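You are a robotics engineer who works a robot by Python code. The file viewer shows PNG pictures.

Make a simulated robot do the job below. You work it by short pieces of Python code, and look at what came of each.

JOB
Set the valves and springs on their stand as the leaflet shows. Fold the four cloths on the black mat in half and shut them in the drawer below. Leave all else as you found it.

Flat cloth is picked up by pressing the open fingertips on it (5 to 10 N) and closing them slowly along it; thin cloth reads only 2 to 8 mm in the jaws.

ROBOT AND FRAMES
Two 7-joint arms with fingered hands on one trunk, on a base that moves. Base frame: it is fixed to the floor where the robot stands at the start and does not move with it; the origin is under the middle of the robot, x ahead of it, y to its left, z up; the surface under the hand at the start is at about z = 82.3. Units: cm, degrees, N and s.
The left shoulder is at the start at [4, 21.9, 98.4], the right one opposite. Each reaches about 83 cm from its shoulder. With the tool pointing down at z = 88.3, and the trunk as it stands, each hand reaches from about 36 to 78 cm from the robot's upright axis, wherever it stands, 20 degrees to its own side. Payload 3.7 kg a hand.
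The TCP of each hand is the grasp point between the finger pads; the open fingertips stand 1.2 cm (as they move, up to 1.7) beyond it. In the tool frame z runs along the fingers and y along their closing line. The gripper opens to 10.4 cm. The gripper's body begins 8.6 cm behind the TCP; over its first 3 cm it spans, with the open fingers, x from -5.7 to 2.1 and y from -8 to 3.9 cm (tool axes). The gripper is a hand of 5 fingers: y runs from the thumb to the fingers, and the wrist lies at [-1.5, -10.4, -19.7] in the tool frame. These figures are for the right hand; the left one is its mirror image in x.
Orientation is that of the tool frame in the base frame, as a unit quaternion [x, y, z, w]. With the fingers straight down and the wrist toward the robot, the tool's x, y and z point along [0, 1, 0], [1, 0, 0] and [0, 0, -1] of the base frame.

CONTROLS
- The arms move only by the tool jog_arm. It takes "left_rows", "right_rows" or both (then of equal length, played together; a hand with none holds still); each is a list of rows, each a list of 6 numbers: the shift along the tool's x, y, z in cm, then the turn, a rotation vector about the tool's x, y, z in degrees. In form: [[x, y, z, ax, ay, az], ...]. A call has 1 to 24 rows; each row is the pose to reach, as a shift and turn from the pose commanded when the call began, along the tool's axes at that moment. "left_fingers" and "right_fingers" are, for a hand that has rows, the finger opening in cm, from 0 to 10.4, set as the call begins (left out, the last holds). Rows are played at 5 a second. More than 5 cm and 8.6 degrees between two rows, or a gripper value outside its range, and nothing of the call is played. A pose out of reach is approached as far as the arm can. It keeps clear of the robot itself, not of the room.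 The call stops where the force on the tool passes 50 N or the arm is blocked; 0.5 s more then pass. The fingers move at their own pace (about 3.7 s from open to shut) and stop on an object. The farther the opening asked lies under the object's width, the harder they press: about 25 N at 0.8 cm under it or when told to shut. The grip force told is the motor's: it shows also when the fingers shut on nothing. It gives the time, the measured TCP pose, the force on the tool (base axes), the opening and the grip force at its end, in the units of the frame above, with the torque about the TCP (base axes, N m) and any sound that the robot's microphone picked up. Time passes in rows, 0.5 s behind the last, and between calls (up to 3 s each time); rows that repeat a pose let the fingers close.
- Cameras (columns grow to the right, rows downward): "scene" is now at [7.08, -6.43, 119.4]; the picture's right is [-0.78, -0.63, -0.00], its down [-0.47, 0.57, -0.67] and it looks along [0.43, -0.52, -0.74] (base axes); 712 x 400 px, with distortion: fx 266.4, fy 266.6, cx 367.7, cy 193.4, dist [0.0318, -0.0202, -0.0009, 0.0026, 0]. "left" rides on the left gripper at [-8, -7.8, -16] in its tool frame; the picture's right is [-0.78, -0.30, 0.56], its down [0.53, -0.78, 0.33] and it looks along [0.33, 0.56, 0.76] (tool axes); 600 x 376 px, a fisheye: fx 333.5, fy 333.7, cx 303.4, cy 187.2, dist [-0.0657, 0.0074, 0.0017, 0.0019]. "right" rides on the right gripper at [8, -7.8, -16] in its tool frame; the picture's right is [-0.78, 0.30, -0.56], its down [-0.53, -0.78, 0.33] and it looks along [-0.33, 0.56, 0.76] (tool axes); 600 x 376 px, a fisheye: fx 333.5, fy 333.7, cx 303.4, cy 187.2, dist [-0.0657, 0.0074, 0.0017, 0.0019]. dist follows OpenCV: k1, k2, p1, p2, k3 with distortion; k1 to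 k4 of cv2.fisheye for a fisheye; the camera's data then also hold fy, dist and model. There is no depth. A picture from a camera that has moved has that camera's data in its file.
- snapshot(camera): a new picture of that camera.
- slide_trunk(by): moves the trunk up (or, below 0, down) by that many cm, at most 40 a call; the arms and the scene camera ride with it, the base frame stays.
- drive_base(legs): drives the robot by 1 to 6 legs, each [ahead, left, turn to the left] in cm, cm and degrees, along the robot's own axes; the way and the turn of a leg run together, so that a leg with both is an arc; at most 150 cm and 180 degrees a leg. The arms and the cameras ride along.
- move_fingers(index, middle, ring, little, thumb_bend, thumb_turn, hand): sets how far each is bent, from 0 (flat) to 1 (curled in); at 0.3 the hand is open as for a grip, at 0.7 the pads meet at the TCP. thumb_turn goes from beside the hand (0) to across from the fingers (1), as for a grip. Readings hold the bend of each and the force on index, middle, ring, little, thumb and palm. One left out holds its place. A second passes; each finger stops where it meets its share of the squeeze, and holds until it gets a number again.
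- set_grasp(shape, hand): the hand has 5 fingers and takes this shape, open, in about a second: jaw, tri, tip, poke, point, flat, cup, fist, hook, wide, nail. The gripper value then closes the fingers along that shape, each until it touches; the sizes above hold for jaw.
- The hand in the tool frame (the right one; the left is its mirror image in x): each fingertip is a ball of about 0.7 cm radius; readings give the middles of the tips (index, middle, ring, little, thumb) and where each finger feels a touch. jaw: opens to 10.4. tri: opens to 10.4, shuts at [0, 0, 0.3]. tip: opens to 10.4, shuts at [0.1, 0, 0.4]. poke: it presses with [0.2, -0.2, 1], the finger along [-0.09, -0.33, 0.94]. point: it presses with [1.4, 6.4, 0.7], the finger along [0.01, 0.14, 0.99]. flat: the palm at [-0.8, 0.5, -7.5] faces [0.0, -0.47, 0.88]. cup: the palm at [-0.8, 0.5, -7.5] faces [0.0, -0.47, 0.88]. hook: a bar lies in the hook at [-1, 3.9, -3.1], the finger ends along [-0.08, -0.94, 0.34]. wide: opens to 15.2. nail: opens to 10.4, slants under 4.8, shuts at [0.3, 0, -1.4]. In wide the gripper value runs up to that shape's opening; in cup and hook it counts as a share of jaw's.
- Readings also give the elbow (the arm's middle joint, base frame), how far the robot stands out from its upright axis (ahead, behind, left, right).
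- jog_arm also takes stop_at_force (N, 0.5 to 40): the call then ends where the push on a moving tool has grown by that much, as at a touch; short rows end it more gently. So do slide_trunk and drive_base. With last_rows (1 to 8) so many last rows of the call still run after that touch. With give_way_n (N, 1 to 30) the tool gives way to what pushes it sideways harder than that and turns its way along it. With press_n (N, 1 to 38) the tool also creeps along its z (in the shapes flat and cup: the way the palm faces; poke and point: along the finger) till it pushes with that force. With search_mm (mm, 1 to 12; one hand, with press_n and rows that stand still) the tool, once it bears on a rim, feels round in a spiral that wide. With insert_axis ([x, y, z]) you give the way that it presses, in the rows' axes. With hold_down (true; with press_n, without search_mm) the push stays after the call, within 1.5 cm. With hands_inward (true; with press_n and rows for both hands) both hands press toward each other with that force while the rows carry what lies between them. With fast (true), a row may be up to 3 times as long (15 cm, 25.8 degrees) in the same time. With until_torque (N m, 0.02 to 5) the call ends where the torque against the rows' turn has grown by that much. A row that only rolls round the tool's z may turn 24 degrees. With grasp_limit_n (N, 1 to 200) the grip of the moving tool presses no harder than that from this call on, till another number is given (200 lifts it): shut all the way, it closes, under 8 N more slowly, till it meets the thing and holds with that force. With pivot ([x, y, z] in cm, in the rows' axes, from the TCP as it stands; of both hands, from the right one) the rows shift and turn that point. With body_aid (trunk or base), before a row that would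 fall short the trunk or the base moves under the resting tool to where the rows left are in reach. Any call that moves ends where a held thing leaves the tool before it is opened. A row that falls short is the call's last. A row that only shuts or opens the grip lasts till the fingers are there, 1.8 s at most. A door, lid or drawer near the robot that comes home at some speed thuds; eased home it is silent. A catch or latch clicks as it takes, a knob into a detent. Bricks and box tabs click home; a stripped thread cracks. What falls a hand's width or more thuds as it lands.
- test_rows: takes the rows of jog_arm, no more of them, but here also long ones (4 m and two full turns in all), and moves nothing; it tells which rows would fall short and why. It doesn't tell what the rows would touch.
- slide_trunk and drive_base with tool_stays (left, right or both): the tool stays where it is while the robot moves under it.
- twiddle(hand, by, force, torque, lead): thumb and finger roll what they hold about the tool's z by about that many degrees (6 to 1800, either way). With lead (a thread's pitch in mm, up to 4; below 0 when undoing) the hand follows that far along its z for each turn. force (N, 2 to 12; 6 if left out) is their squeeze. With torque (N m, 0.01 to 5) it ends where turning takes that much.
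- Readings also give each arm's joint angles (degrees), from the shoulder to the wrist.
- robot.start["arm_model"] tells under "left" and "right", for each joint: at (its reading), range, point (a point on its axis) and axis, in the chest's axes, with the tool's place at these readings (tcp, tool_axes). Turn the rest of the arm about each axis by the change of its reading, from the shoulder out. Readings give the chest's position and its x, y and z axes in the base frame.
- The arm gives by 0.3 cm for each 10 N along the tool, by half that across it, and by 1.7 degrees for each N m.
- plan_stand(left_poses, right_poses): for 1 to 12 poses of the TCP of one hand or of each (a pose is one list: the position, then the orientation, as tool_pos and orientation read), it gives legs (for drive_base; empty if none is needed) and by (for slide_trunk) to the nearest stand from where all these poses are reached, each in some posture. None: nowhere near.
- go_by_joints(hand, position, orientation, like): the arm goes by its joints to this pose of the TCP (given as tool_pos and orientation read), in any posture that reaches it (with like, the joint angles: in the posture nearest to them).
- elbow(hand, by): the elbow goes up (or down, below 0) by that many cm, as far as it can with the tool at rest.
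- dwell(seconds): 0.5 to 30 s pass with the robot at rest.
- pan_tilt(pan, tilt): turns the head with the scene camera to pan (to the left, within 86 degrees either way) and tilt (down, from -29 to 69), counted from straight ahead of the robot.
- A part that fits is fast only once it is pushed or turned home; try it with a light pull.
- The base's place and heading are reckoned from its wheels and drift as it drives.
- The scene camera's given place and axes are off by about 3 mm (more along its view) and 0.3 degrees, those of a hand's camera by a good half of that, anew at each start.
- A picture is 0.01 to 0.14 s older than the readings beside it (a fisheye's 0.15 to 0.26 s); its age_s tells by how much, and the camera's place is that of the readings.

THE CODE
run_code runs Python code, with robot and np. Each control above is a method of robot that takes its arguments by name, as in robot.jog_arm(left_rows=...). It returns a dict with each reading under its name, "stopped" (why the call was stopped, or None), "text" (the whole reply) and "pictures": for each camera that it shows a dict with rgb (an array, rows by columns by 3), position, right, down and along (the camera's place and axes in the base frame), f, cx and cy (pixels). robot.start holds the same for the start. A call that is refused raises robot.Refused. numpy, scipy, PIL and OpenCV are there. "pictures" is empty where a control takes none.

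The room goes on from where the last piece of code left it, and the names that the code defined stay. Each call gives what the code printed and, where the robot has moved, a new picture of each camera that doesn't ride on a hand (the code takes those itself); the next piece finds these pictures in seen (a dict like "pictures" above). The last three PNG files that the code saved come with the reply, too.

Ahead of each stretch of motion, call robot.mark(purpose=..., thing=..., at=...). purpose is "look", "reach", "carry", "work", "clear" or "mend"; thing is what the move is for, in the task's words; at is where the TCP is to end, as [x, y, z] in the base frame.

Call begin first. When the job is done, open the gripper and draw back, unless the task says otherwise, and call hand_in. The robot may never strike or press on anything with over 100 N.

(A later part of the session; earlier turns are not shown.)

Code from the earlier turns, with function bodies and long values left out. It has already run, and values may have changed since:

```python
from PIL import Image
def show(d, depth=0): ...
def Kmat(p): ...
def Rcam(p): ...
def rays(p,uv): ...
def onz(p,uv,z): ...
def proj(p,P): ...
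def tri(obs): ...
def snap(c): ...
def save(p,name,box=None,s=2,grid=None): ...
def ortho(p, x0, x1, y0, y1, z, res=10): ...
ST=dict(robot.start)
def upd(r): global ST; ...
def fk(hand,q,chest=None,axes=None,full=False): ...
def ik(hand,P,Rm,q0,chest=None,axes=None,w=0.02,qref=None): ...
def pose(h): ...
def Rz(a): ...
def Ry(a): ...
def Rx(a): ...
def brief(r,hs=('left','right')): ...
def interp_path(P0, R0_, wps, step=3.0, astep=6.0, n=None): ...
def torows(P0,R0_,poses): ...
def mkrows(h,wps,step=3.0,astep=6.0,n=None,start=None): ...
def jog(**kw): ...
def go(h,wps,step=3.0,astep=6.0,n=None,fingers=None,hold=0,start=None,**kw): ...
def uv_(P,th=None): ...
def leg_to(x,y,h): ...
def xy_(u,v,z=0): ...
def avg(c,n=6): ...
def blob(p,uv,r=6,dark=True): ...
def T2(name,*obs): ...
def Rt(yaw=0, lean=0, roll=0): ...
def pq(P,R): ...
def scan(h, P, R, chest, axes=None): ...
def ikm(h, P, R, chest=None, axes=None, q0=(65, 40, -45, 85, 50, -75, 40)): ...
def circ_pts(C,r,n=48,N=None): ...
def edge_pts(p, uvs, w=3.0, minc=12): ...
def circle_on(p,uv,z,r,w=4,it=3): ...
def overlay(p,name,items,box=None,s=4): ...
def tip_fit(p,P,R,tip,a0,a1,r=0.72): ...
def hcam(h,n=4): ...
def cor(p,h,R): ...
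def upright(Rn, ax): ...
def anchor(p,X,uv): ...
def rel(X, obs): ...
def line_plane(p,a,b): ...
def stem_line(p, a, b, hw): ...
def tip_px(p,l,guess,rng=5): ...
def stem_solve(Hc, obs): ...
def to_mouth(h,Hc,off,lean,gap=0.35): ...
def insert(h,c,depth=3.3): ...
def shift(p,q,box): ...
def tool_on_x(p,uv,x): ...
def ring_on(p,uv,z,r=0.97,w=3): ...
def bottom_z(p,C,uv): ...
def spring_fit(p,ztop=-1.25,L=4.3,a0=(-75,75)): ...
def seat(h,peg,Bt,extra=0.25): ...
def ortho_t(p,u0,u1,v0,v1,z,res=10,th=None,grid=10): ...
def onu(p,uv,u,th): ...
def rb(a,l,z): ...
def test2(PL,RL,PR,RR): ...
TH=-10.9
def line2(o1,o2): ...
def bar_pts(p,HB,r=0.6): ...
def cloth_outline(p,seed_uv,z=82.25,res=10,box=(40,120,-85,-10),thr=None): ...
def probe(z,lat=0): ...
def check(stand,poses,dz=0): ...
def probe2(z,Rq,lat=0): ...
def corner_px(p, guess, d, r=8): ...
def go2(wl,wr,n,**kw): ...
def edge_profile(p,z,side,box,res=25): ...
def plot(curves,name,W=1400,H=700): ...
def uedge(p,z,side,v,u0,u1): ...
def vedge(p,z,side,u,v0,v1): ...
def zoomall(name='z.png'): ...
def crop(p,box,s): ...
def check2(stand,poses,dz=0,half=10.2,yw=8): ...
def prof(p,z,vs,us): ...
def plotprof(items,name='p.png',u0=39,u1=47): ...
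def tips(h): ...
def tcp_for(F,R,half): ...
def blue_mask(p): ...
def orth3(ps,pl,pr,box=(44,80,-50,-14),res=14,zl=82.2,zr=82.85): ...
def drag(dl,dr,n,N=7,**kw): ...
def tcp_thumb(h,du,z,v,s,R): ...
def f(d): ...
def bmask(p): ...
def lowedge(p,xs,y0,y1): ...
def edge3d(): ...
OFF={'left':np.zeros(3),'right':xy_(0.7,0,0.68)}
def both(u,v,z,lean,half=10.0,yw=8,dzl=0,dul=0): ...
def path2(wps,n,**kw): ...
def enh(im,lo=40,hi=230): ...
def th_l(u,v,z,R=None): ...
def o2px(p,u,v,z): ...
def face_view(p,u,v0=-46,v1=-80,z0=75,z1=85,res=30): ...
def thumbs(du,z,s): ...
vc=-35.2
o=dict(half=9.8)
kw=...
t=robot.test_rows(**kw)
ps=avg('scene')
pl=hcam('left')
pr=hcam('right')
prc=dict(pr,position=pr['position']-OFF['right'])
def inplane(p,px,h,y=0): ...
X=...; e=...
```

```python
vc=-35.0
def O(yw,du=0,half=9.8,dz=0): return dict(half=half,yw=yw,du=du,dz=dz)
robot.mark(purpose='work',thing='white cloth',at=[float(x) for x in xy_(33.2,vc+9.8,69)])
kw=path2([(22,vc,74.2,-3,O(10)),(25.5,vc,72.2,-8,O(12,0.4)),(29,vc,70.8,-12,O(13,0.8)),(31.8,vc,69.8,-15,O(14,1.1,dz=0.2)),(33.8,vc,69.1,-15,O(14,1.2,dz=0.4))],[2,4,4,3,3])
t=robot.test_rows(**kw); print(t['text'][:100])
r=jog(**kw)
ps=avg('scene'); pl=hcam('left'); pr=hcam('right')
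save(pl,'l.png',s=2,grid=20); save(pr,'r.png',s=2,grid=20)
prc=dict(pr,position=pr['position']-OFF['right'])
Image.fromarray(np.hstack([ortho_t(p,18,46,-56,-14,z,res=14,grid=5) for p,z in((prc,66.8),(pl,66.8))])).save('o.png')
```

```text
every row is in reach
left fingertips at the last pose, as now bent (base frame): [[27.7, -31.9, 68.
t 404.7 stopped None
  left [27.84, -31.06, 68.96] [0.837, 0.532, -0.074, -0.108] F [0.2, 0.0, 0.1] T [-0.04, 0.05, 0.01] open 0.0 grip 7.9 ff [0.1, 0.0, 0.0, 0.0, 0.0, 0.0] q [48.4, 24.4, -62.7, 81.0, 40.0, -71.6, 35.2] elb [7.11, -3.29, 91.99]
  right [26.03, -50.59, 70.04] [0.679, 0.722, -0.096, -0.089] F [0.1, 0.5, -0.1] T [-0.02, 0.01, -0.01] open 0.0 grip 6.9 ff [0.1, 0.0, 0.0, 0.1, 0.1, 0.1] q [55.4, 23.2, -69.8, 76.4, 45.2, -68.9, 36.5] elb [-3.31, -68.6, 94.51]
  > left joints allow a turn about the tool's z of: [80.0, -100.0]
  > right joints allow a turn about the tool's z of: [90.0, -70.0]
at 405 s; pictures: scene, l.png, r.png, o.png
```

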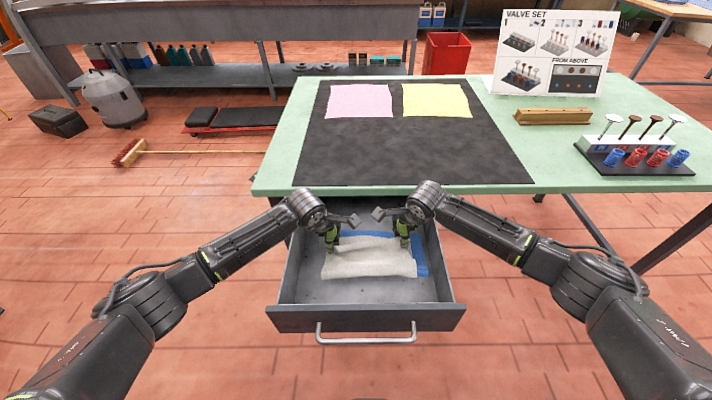

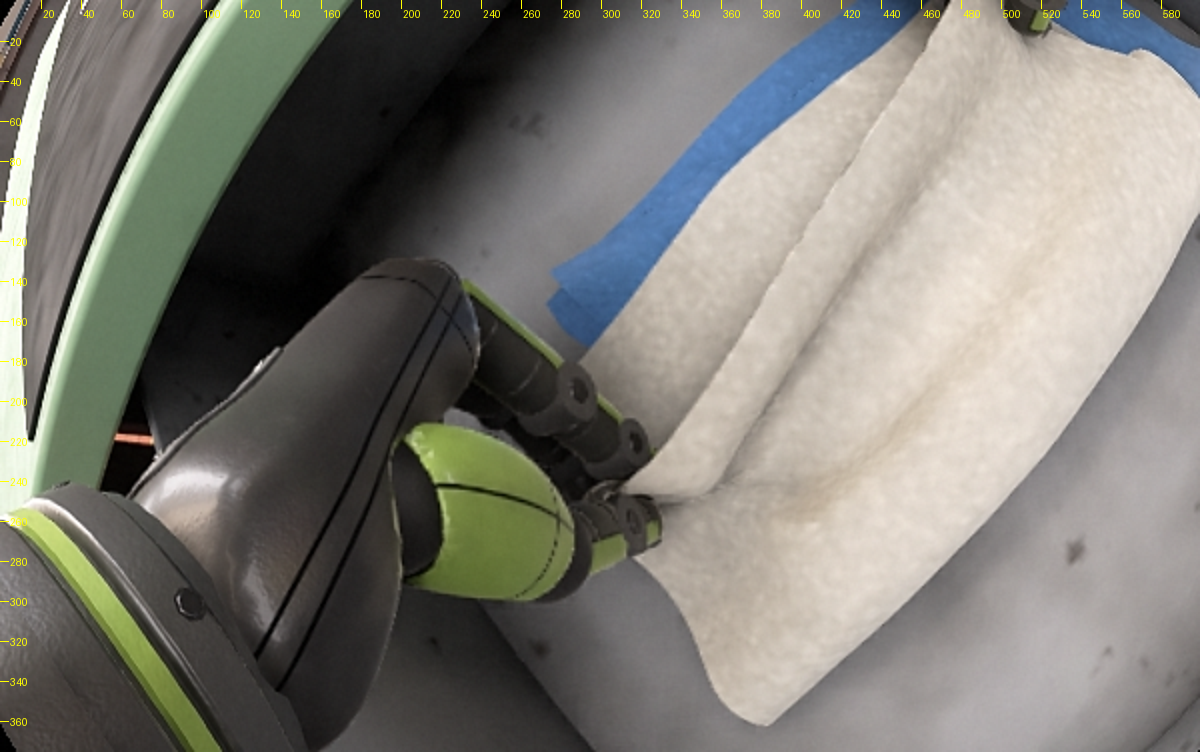

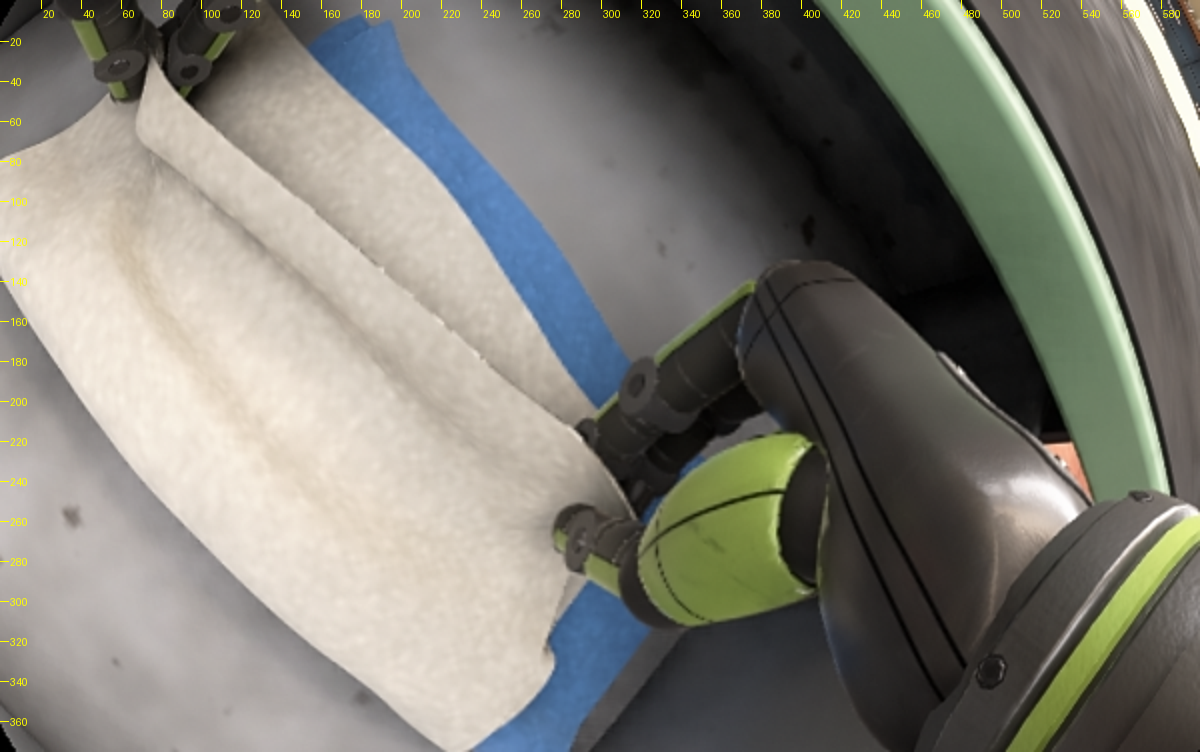

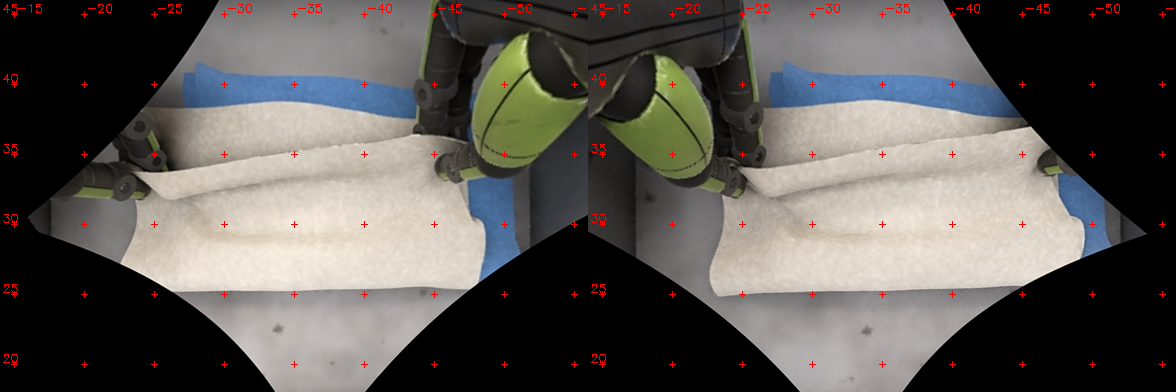

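```python
robot.mark(purpose='clear',thing='white cloth',at=[float(x) for x in xy_(35.5,vc+9.8,73)])
kw=path2([(34.9,vc,69.4,-11,O(14,0.6,dz=0.4)),(35.9,vc,69.9,-7,O(13,0.0,dz=0.4)),(36.1,vc,71,-4,O(12,-0.2,dz=0.2)),(35.3,vc,73.5,0,O(11,0))],[3,4,2,3])
r=jog(left_fingers=4.0,right_fingers=4.0,**kw)
ps=avg('scene'); pl=hcam('left'); pr=hcam('right')
save(pl,'l.png',s=2,grid=20); save(pr,'r.png',s=2,grid=20)
prc=dict(pr,position=pr['position']-OFF['right'])
Image.fromarray(np.hstack([ortho_t(p,18,46,-56,-14,z,res=14,grid=5) for p,z in((prc,66.8),(pl,66.8))])).save('o.png')
```

```text
t 407.7 stopped None
  left [29.87, -31.43, 73.53] [0.827, 0.562, 0.003, -0.003] F [0.2, 0.0, 0.2] T [0.0, 0.04, 0.0] open 3.96 grip 0.1 ff [0.0, 0.0, 0.0, 0.0, 0.0, 0.1] q [45.8, 28.7, -60.4, 93.4, 26.5, -68.6, 45.3] elb [5.99, -0.81, 91.8]
  right [26.86, -50.77, 74.18] [0.708, 0.706, 0.0, 0.001] F [0.1, 0.1, -0.7] T [0.02, -0.03, -0.01] open 3.96 grip 0.1 ff [0.0, 0.0, 0.0, 0.0, 0.0, 0.0] q [52.8, 29.8, -68.9, 91.9, 30.4, -65.9, 50.6] elb [-5.8, -71.61, 94.39]
  > left joints allow a turn about the tool's z of: [120.0, -130.0]
  > right joints allow a turn about the tool's z of: [120.0, -110.0]
at 408 s; pictures: scene, l.png, r.png, o.png
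```

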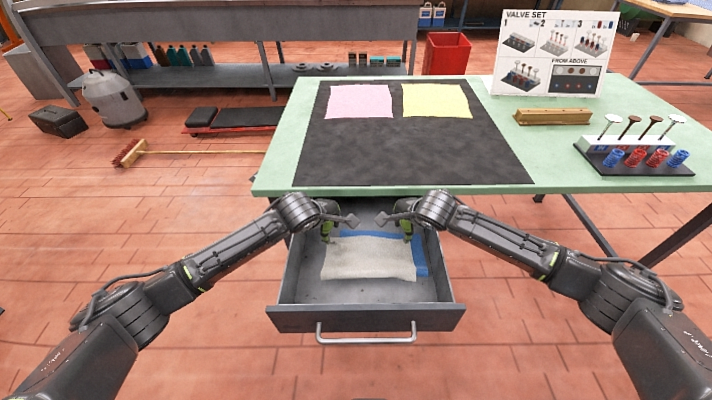

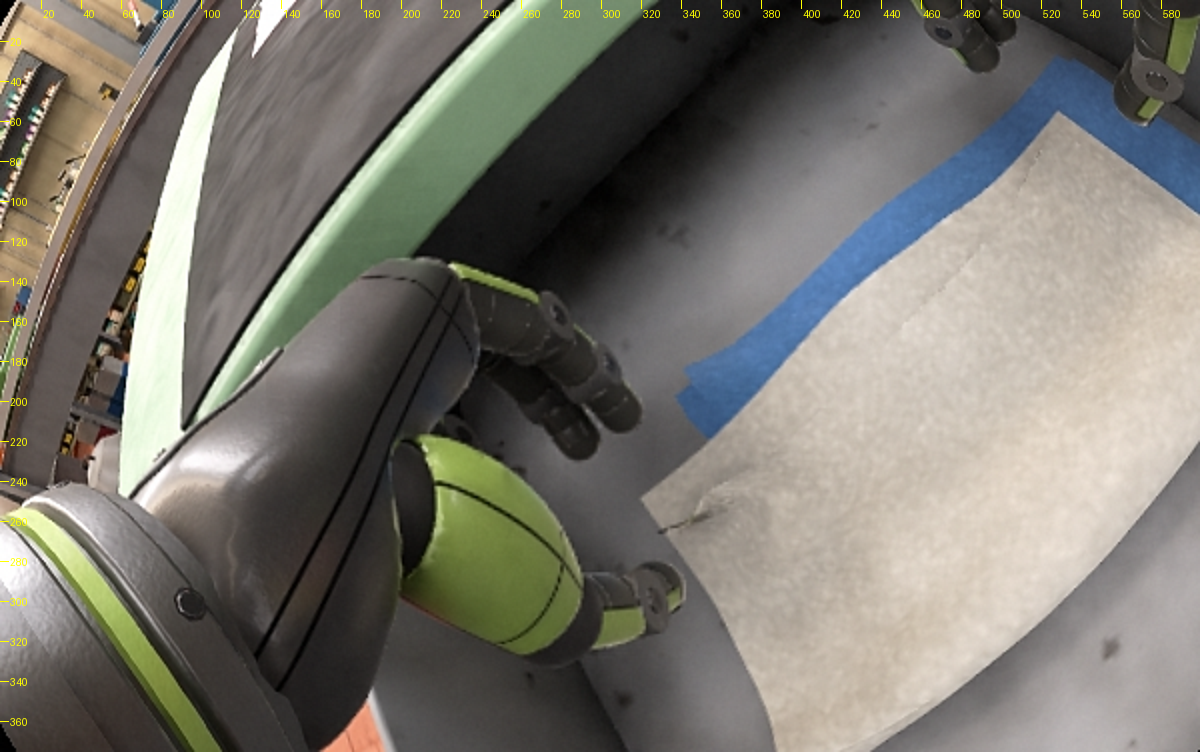

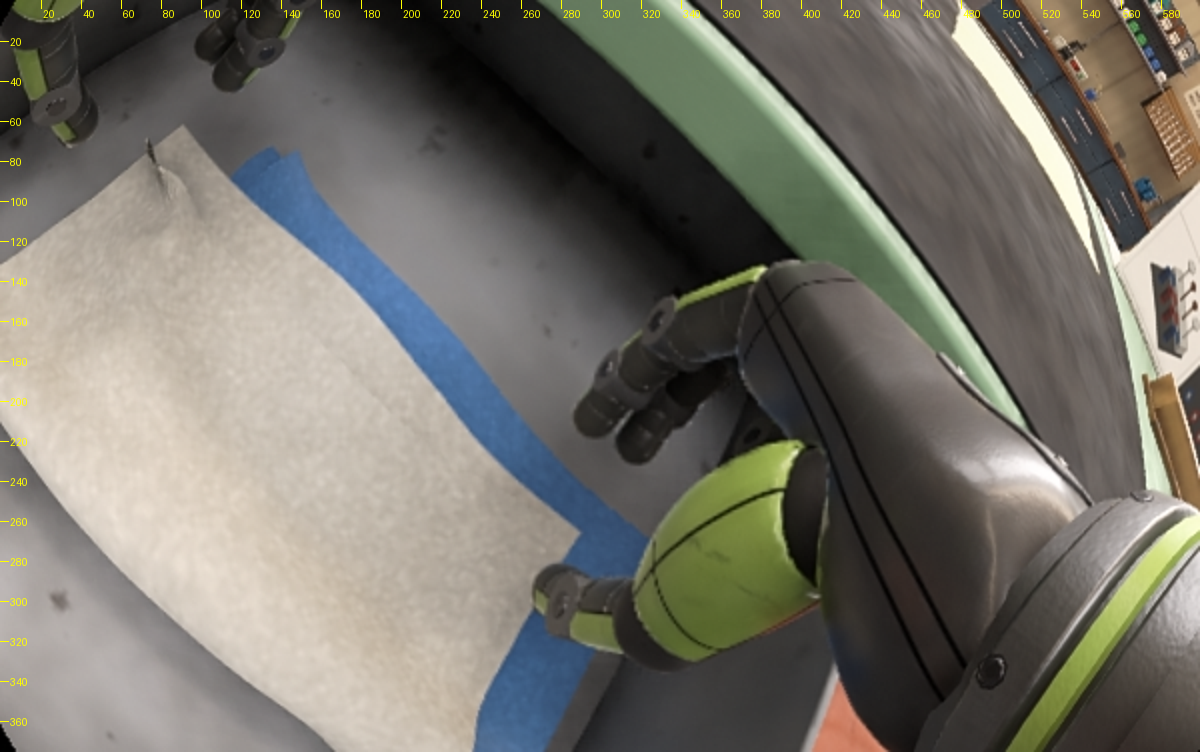

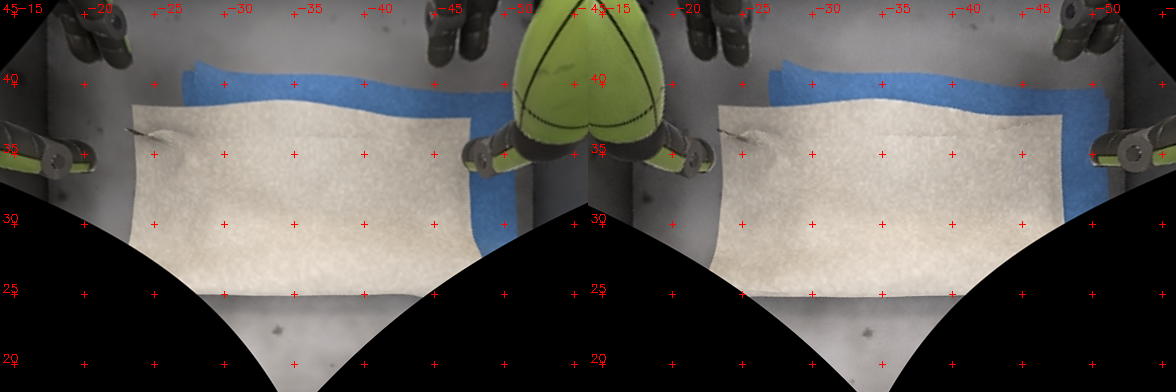

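```python
pl=hcam('left',10); pr=hcam('right',10); prc=dict(pr,position=pr['position']-OFF['right'])
a=enh(np.array(Image.fromarray(pl['rgb']).crop((310,205,410,305)).resize((700,700),Image.BICUBIC)),60,220)
b=enh(np.array(Image.fromarray(pr['rgb']).crop((40,45,140,145)).resize((700,700),Image.BICUBIC)),60,220)
Image.fromarray(np.hstack([a,b])).save('l.png')
Image.fromarray(enh(ortho_t(pl,22,43,-52,-19,66.8,res=35,grid=5),100,220)).save('o.png')
X,e=tri([(pl,(329,266)),(prc,(73,68))]); print(uv_(X),e)
X,e=tri([(pl,(319.5,248.5)),(prc,(91,61.5))]); print(uv_(X),e)
```

```text
[ 36.27 -23.63  67.96] [array([-0.5, -0.6]), array([-0.5,  0.6])]
[ 38.75 -23.13  66.43] [array([-0.1, -0.1]), array([-0.2,  0.2])]
at 408 s; pictures: l.png, o.png
```

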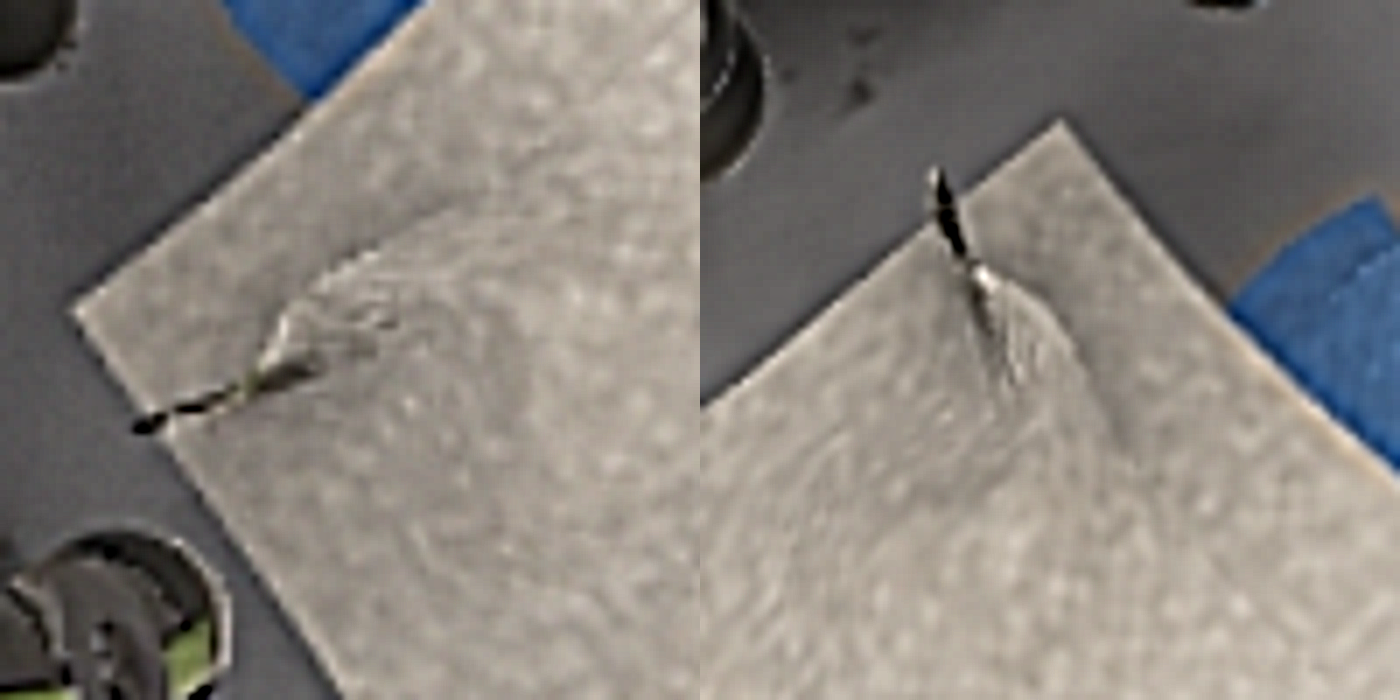

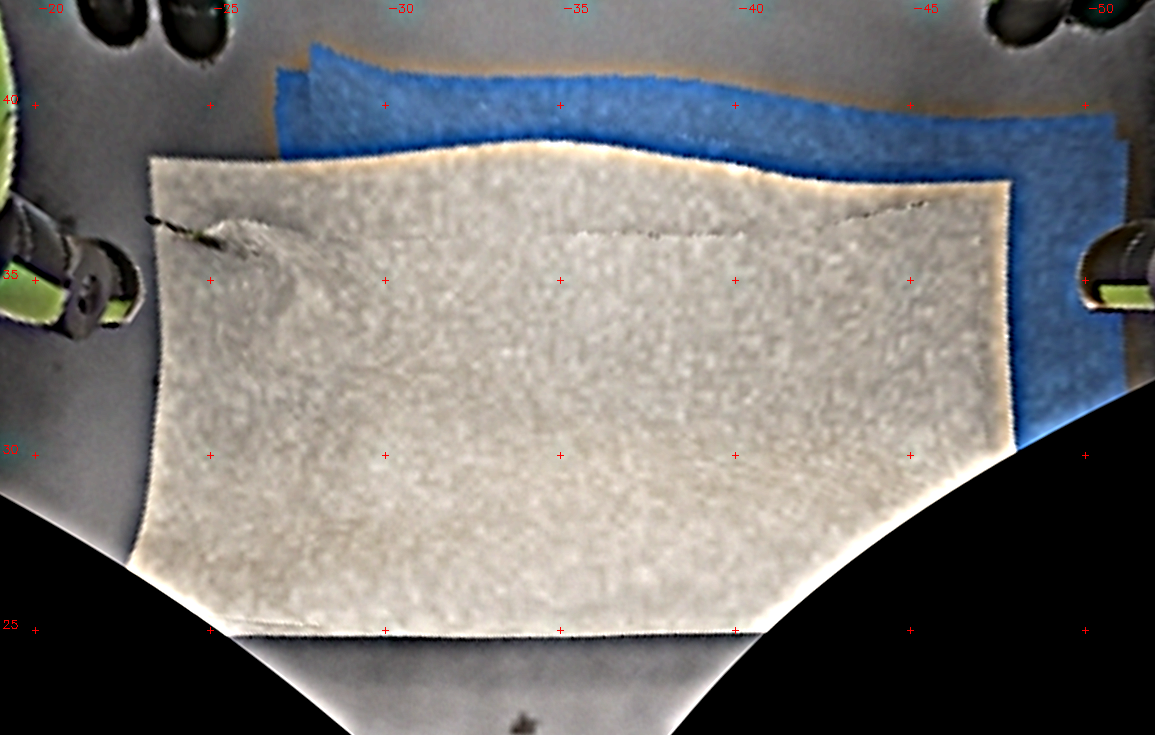

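```python
Rs=Rt(-11,-6)
T=np.array(ST['left_fingertips']); fm=(T[0]+T[1])/2; print(fm,T[4])
def tf(u,v,z,R=Rs): return xy_(u,v,z)-R@fm
robot.mark(purpose='mend',thing='white cloth',at=[float(x) for x in tf(38.3,-24.6,67.35)])
r=go('left',[(tf(34.0,-24.7,70),Rs),(tf(34.0,-24.7,67.5),Rs),(tf(36.2,-24.65,67.35),Rs),(tf(38.2,-24.6,67.3),Rs),(tf(38.6,-24.6,69),Rs),(tf(37.8,-24.8,73),Rt(-11,-2))],n=[3,3,4,4,2,3],stop_at_force=8)
print(tips('left'))
pl=hcam('left',10); pr=hcam('right',10); prc=dict(pr,position=pr['position']-OFF['right'])
save(pl,'l.png',s=2,grid=20); save(pr,'r.png',s=2,grid=20)
Image.fromarray(enh(ortho_t(prc,22,43,-52,-19,66.8,res=35,grid=5),100,220)).save('o.png')
```

```text
[-0.09  2.74  0.35] [ 0.02 -2.92  0.32]
t 415.1 stopped None
  left [29.97, -30.36, 73.6] [0.829, 0.56, -0.009, -0.014] F [0.2, 0.3, 0.1] T [-0.03, 0.03, -0.02] open 4.02 grip 0.1 ff [0.1, 0.0, 0.1, 0.1, 0.1, 0.1] q [46.9, 30.2, -60.8, 92.9, 30.2, -68.5, 44.0] elb [6.19, -0.09, 92.5]
  > left joints allow a turn about the tool's z of: [110.0, -130.0]
(array([ 37.83, -24.75,  73.15]), array([ 32.3 , -23.57,  73.38]))
at 415 s; pictures: scene, l.png, r.png, o.png
```

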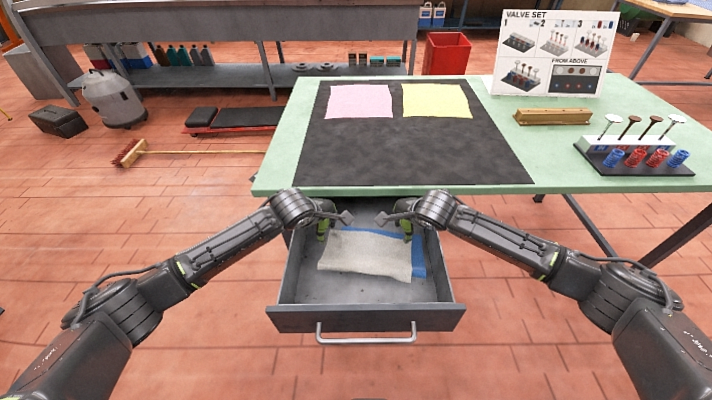

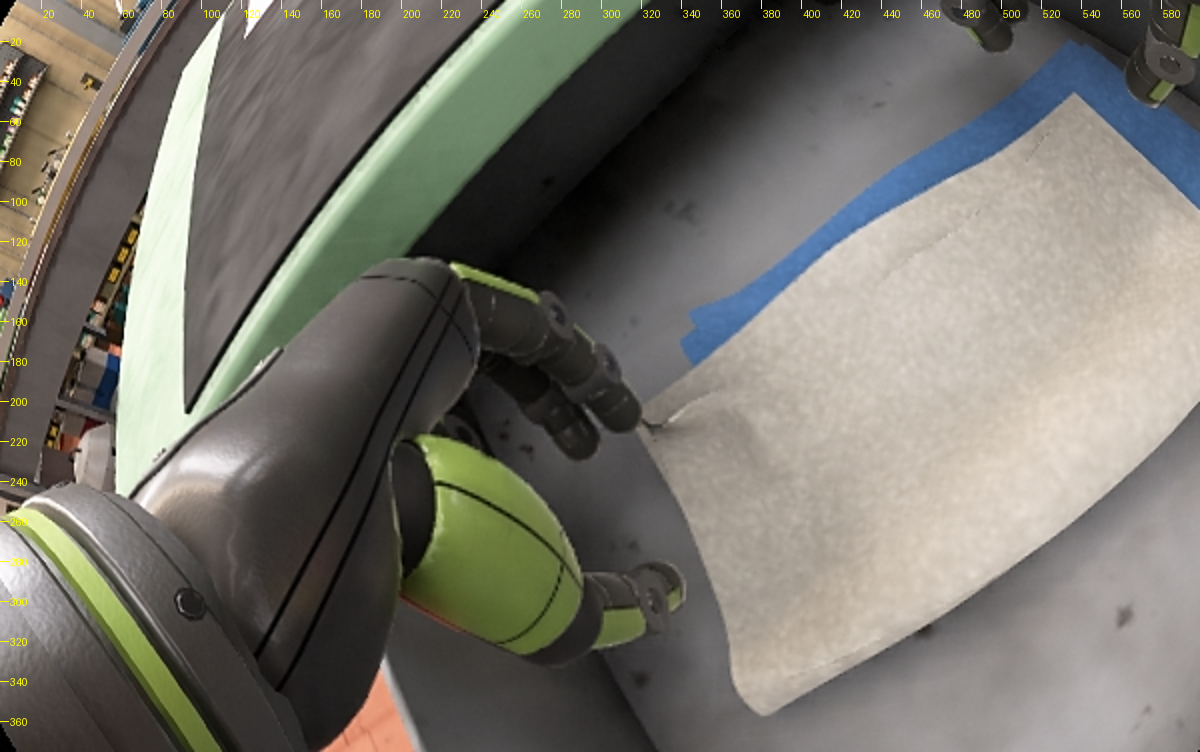

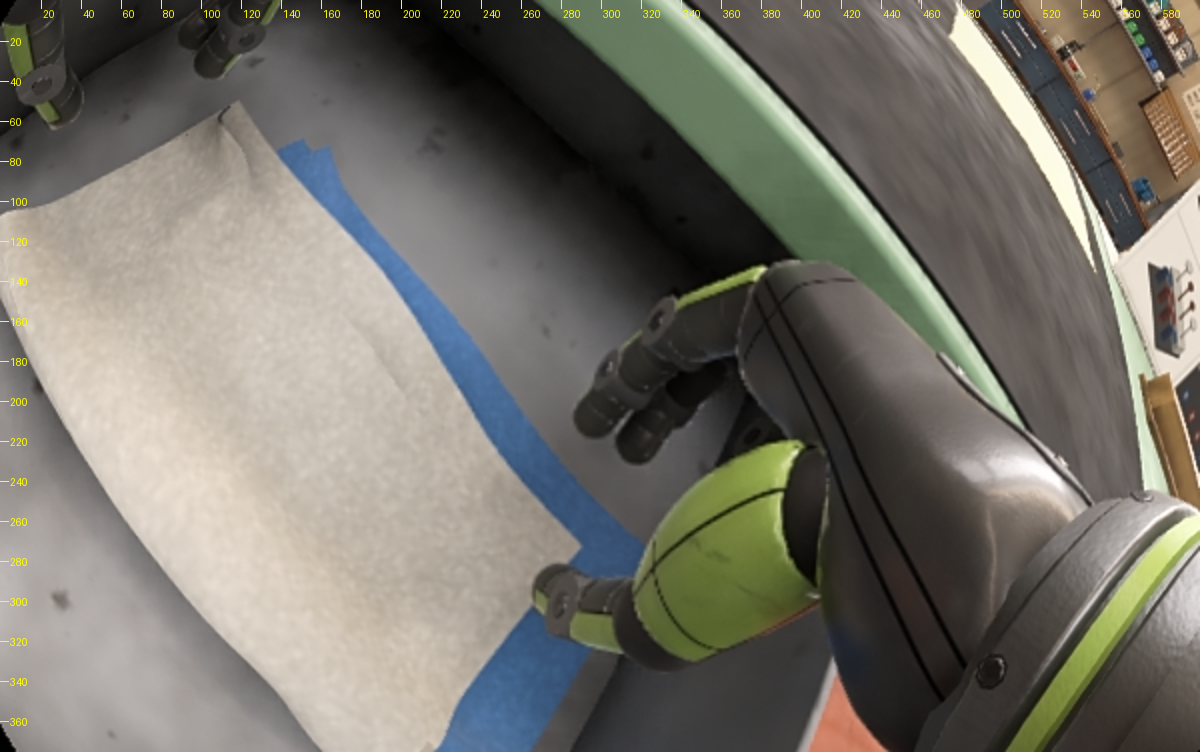

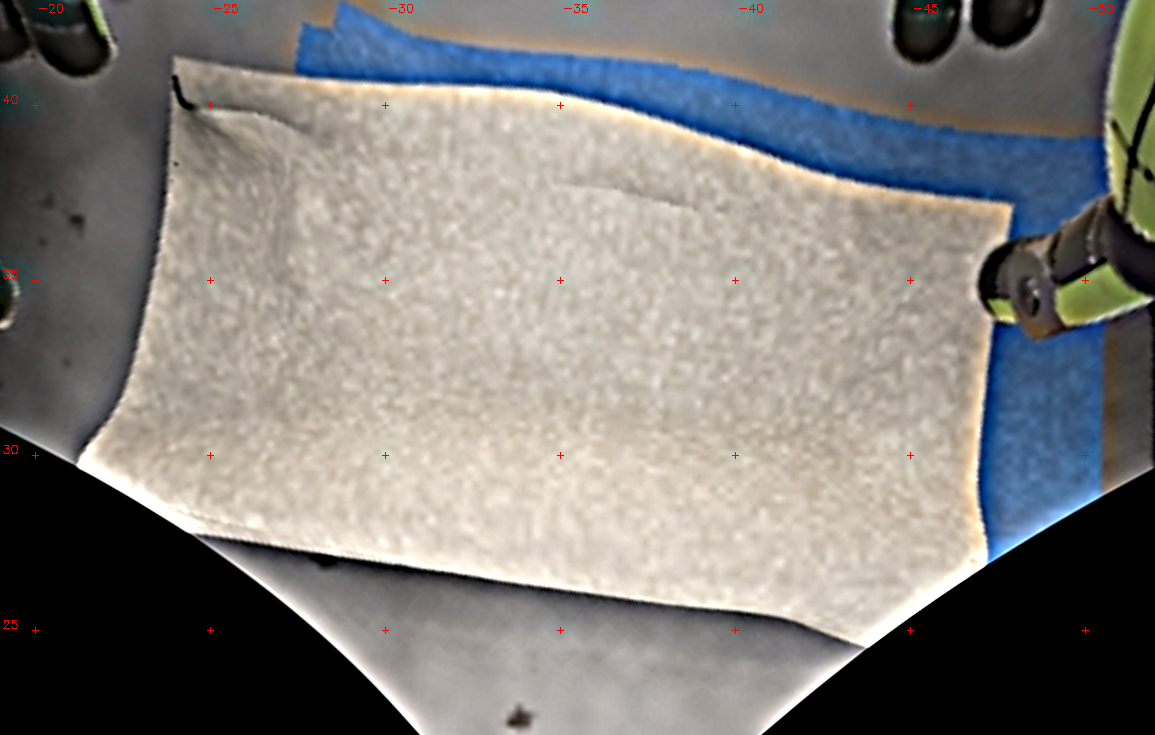

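```python
ps=avg('scene',8)
for nm,seed in(('pink',(95,-33)),('yellow',(95,-63))):
    Q,cs,A=cloth_outline(ps,seed); print(nm,{k:np.round(v,1).tolist() for k,v in cs.items()},round(A))
Image.fromarray(ortho_t(ps,40,120,-85,-3,82.25,res=10,grid=10)).save('o.png')
chest_now=np.array(ST['chest position']); bn=uv_(np.r_[ST['robot x, y, heading'][:2],0])[:2]; print(chest_now,bn)
check2((5.5,-32.6),[(74.5,-32.4,81.2,5),(70,-32.4,86,5),(60,-32.4,81.2,5)],half=10)
check2((-19.3,-32.6),[(45,-32.4,86,5),(35.5,-32.4,81.2,5)],half=10)
print(robot.set_grasp.__doc__ if hasattr(robot.set_grasp,'__doc__') else '')
```

```text
pink {'nl': [80.2, -19.4], 'nr': [80.9, -44.5], 'fl': [108.7, -19.1], 'fr': [109.7, -44.0]} 730
yellow {'nl': [81.5, -48.5], 'nr': [80.1, -73.4], 'fl': [110.9, -50.4], 'fr': [109.2, -75.8]} 741
[-25.33 -31.07 111.  ] [-19.52 -35.27]
(74.5, -32.4, 81.2, 5)  [ 68.  18. -69.  61.  41. -56.  38.] e0.0 m41 elb[ 39.  -2. 100.] [ 68.  18. -69.  61.  41. -56.  38.] e0.0 m41 elb[ 39. -62. 100.]
(70, -32.4, 86, 5)  [ 73.  27. -74.  80.  43. -65.  48.] e0.0 m49 elb[ 38.   2. 103.] [ 73.  26. -74.  80.  43. -64.  48.] e0.0 m49 elb[ 38. -67. 103.]
(60, -32.4, 81.2, 5)  [ 63.  36. -77. 104.  32. -71.  63.] e0.0 m39 elb[34.  7. 99.] [ 63.  36. -76. 104.  32. -71.  63.] e0.0 m40 elb[ 34. -71.  99.]
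(45, -32.4, 86, 5)  [ 73.  27. -74.  80.  43. -65.  48.] e0.0 m49 elb[ 13.   2. 103.] [ 73.  27. -74.  80.  43. -65.  48.] e0.0 m49 elb[ 13. -67. 103.]
(35.5, -32.4, 81.2, 5)  [ 64.  36. -76. 103.  32. -70.  62.] e0.0 m40 elb[ 9.  6. 99.] [ 63.  35. -76. 103.  32. -70.  62.] e0.0 m40 elb[  9. -71.  99.]
None
at 415 s; pictures: o.png
```

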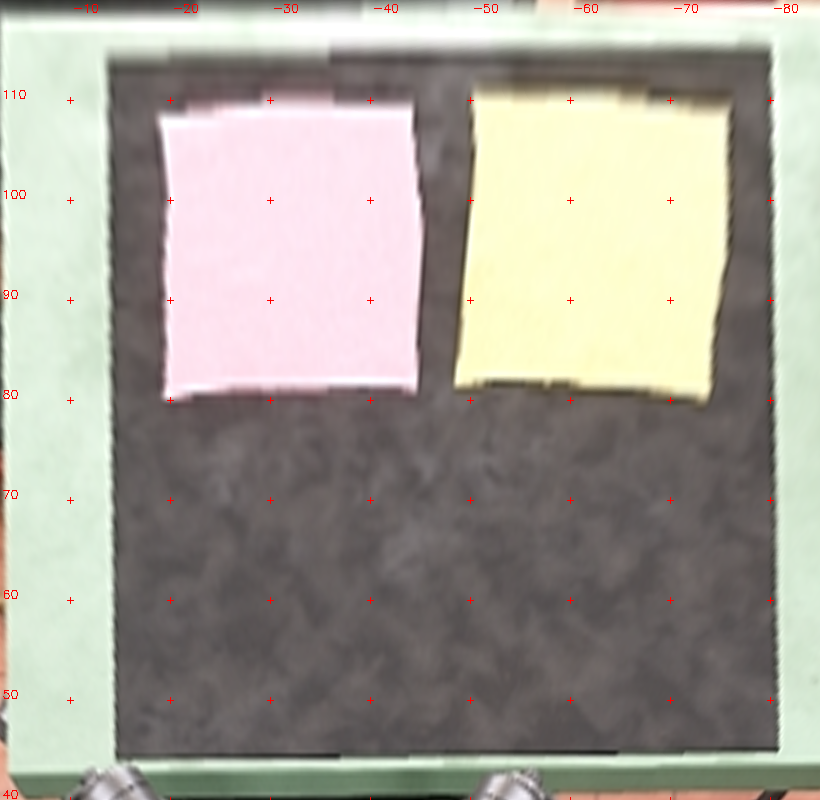

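```python
vc=-35.0
robot.mark(purpose='reach',thing='pink cloth',at=[float(x) for x in xy_(45,vc+10,86.5)])
kw=path2([(34.5,vc,79,2,O(10,half=10)),(35.5,vc,84.5,4,O(8,half=10)),(39.5,vc,86.8,5,O(8,half=10)),(45,vc,86.5,5,O(8,half=10))],[3,3,2,3])
r=jog(**kw)
try:
    r=upd(robot.set_grasp(shape='flat',hand='both'))
except robot.Refused as e:
    print('refused',e)
    r=upd(robot.set_grasp(shape='flat',hand='left')); r=upd(robot.set_grasp(shape='flat',hand='right'))
brief(r)
print(ST['left_fingertips'],ST['right_fingertips'],ST['left_bend'],ST['left_shape'],ST['right_shape'])
pl=hcam('left'); pr=hcam('right'); save(pl,'l.png',s=2,grid=20)
```

```text
t 417.9 stopped None
  left [39.47, -33.13, 86.54] [0.813, 0.581, 0.023, 0.036] F [-0.1, 0.3, 0.2] T [-0.03, 0.0, -0.01] open 4.02 grip 0.0 ff [0.0, 0.1, 0.1, 0.0, 0.0, 0.0] q [62.4, 22.5, -55.1, 80.3, 34.6, -72.4, 37.8] elb [11.09, -5.0, 98.11]
  right [36.34, -52.97, 87.22] [0.722, 0.69, 0.031, 0.031] F [-0.2, -0.3, -0.7] T [0.04, -0.08, 0.01] open 3.96 grip 0.0 ff [0.0, 0.0, 0.0, 0.0, 0.1, 0.0] q [68.3, 23.6, -63.3, 78.1, 39.7, -69.2, 41.1] elb [-0.41, -69.5, 100.81]
  > left joints allow a turn about the tool's z of: [80.0, -90.0]
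  > right joints allow a turn about the tool's z of: [90.0, -80.0]
refused no such shape or hand
t 419.7 stopped None
  left [39.52, -33.14, 86.49] [0.813, 0.581, 0.023, 0.036] F [-0.2, 0.3, 0.3] T [-0.02, 0.01, -0.01] open 0.0 grip 0.0 ff [0.0, 0.0, 0.1, 0.0, 0.0, 0.0] q [62.4, 22.5, -55.2, 80.4, 34.6, -72.4, 37.8] elb [11.09, -5.0, 98.11]
  right [36.34, -52.94, 87.17] [0.722, 0.69, 0.031, 0.031] F [0.0, -0.3, -0.5] T [0.03, -0.06, 0.02] open 9.6 grip 0.1 ff [0.0, 0.0, 0.0, 0.0, 0.0, 0.0] q [68.2, 23.6, -63.3, 78.1, 39.6, -69.2, 41.2] elb [-0.41, -69.5, 100.81]
[[-1.19, 9.65, -2.5], [1.11, 10.63, -1.87], [3.34, 9.72, -2.39], [5.49, 7.48, -3.58], [-4.04, 5.7, -4.7]] [[1.1, 9.34, -2.2], [-1.11, 9.86, -1.24], [-3.35, 8.91, -1.6], [-5.49, 6.63, -2.72], [4.57, 5.4, -4.64]] [0.0, 0.0, 0.0, 0.01, 0.32, 0.0] flat flat
at 420 s; pictures: scene, l.png
```

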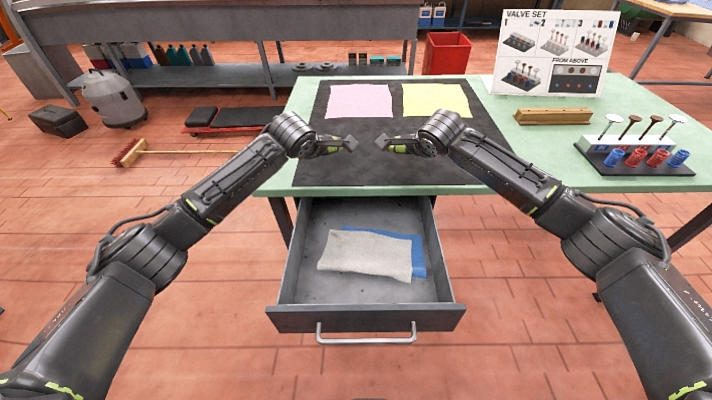

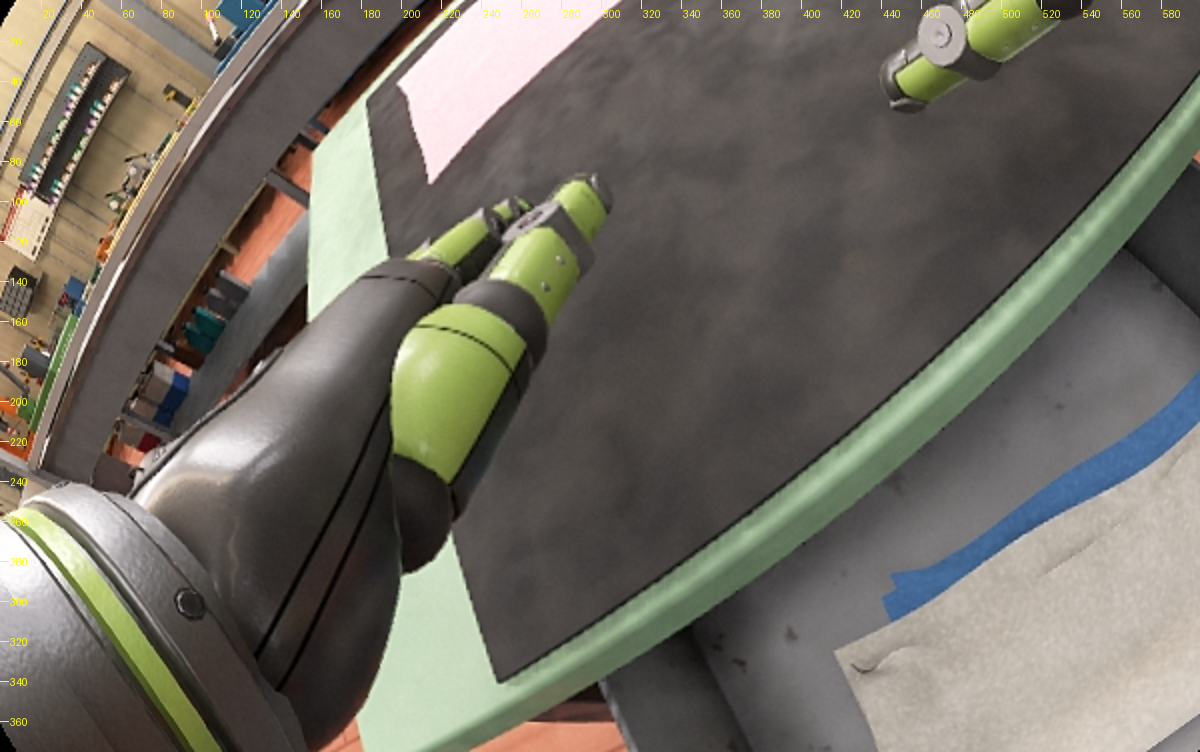

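```python
tgt=xy_(4.0,-32.4)
leg=leg_to(tgt[0],tgt[1],TH); print(leg)
robot.mark(purpose='reach',thing='pink cloth',at=[float(x) for x in xy_(68.5,-22,86.5)])
r=upd(robot.drive_base(legs=[leg])); brief(r)
print(uv_(np.r_[ST['robot x, y, heading'][:2],0]),ST['robot x, y, heading'])
print(ST['left_fingertips'],ST['right_fingertips'])
ps=avg('scene'); pl=hcam('left'); pr=hcam('right')
orth3(ps,pl,pr,box=(72,94,-51,-13),res=20)
```

```text
[23.52, 2.89, 0.1]
t 422.3 stopped None
  left [63.0, -34.35, 86.53] [0.811, 0.583, 0.023, 0.037] F [0.2, 0.4, 0.2] T [-0.05, 0.04, -0.03] open 0.0 grip 0.0 ff [0.0, 0.0, 0.0, 0.0, 0.0, 0.1] q [62.4, 22.5, -55.2, 80.4, 34.6, -72.4, 37.8] elb [34.5, -6.4, 98.11]
  right [59.99, -54.17, 87.19] [0.72, 0.692, 0.031, 0.031] F [-0.2, 0.1, -0.5] T [0.0, -0.07, -0.01] open 0.0 grip 0.1 ff [0.0, 0.0, 0.0, 0.0, 0.1, 0.0] q [68.2, 23.6, -63.3, 78.2, 39.6, -69.2, 41.2] elb [23.31, -70.9, 100.81]
[  4.22 -32.44   0.  ] [-1.99, -32.65, -10.4]
[[-1.11, 9.4, -2.15], [1.11, 10.63, -1.87], [3.34, 9.72, -2.39], [5.49, 7.48, -3.58], [-4.02, 5.66, -4.67]] [[1.1, 9.29, -1.99], [-1.09, 10.64, -1.86], [-3.15, 9.78, -2.4], [-5.49, 7.64, -3.61], [4.09, 5.6, -4.65]]
at 422 s; pictures: scene, o.png
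```

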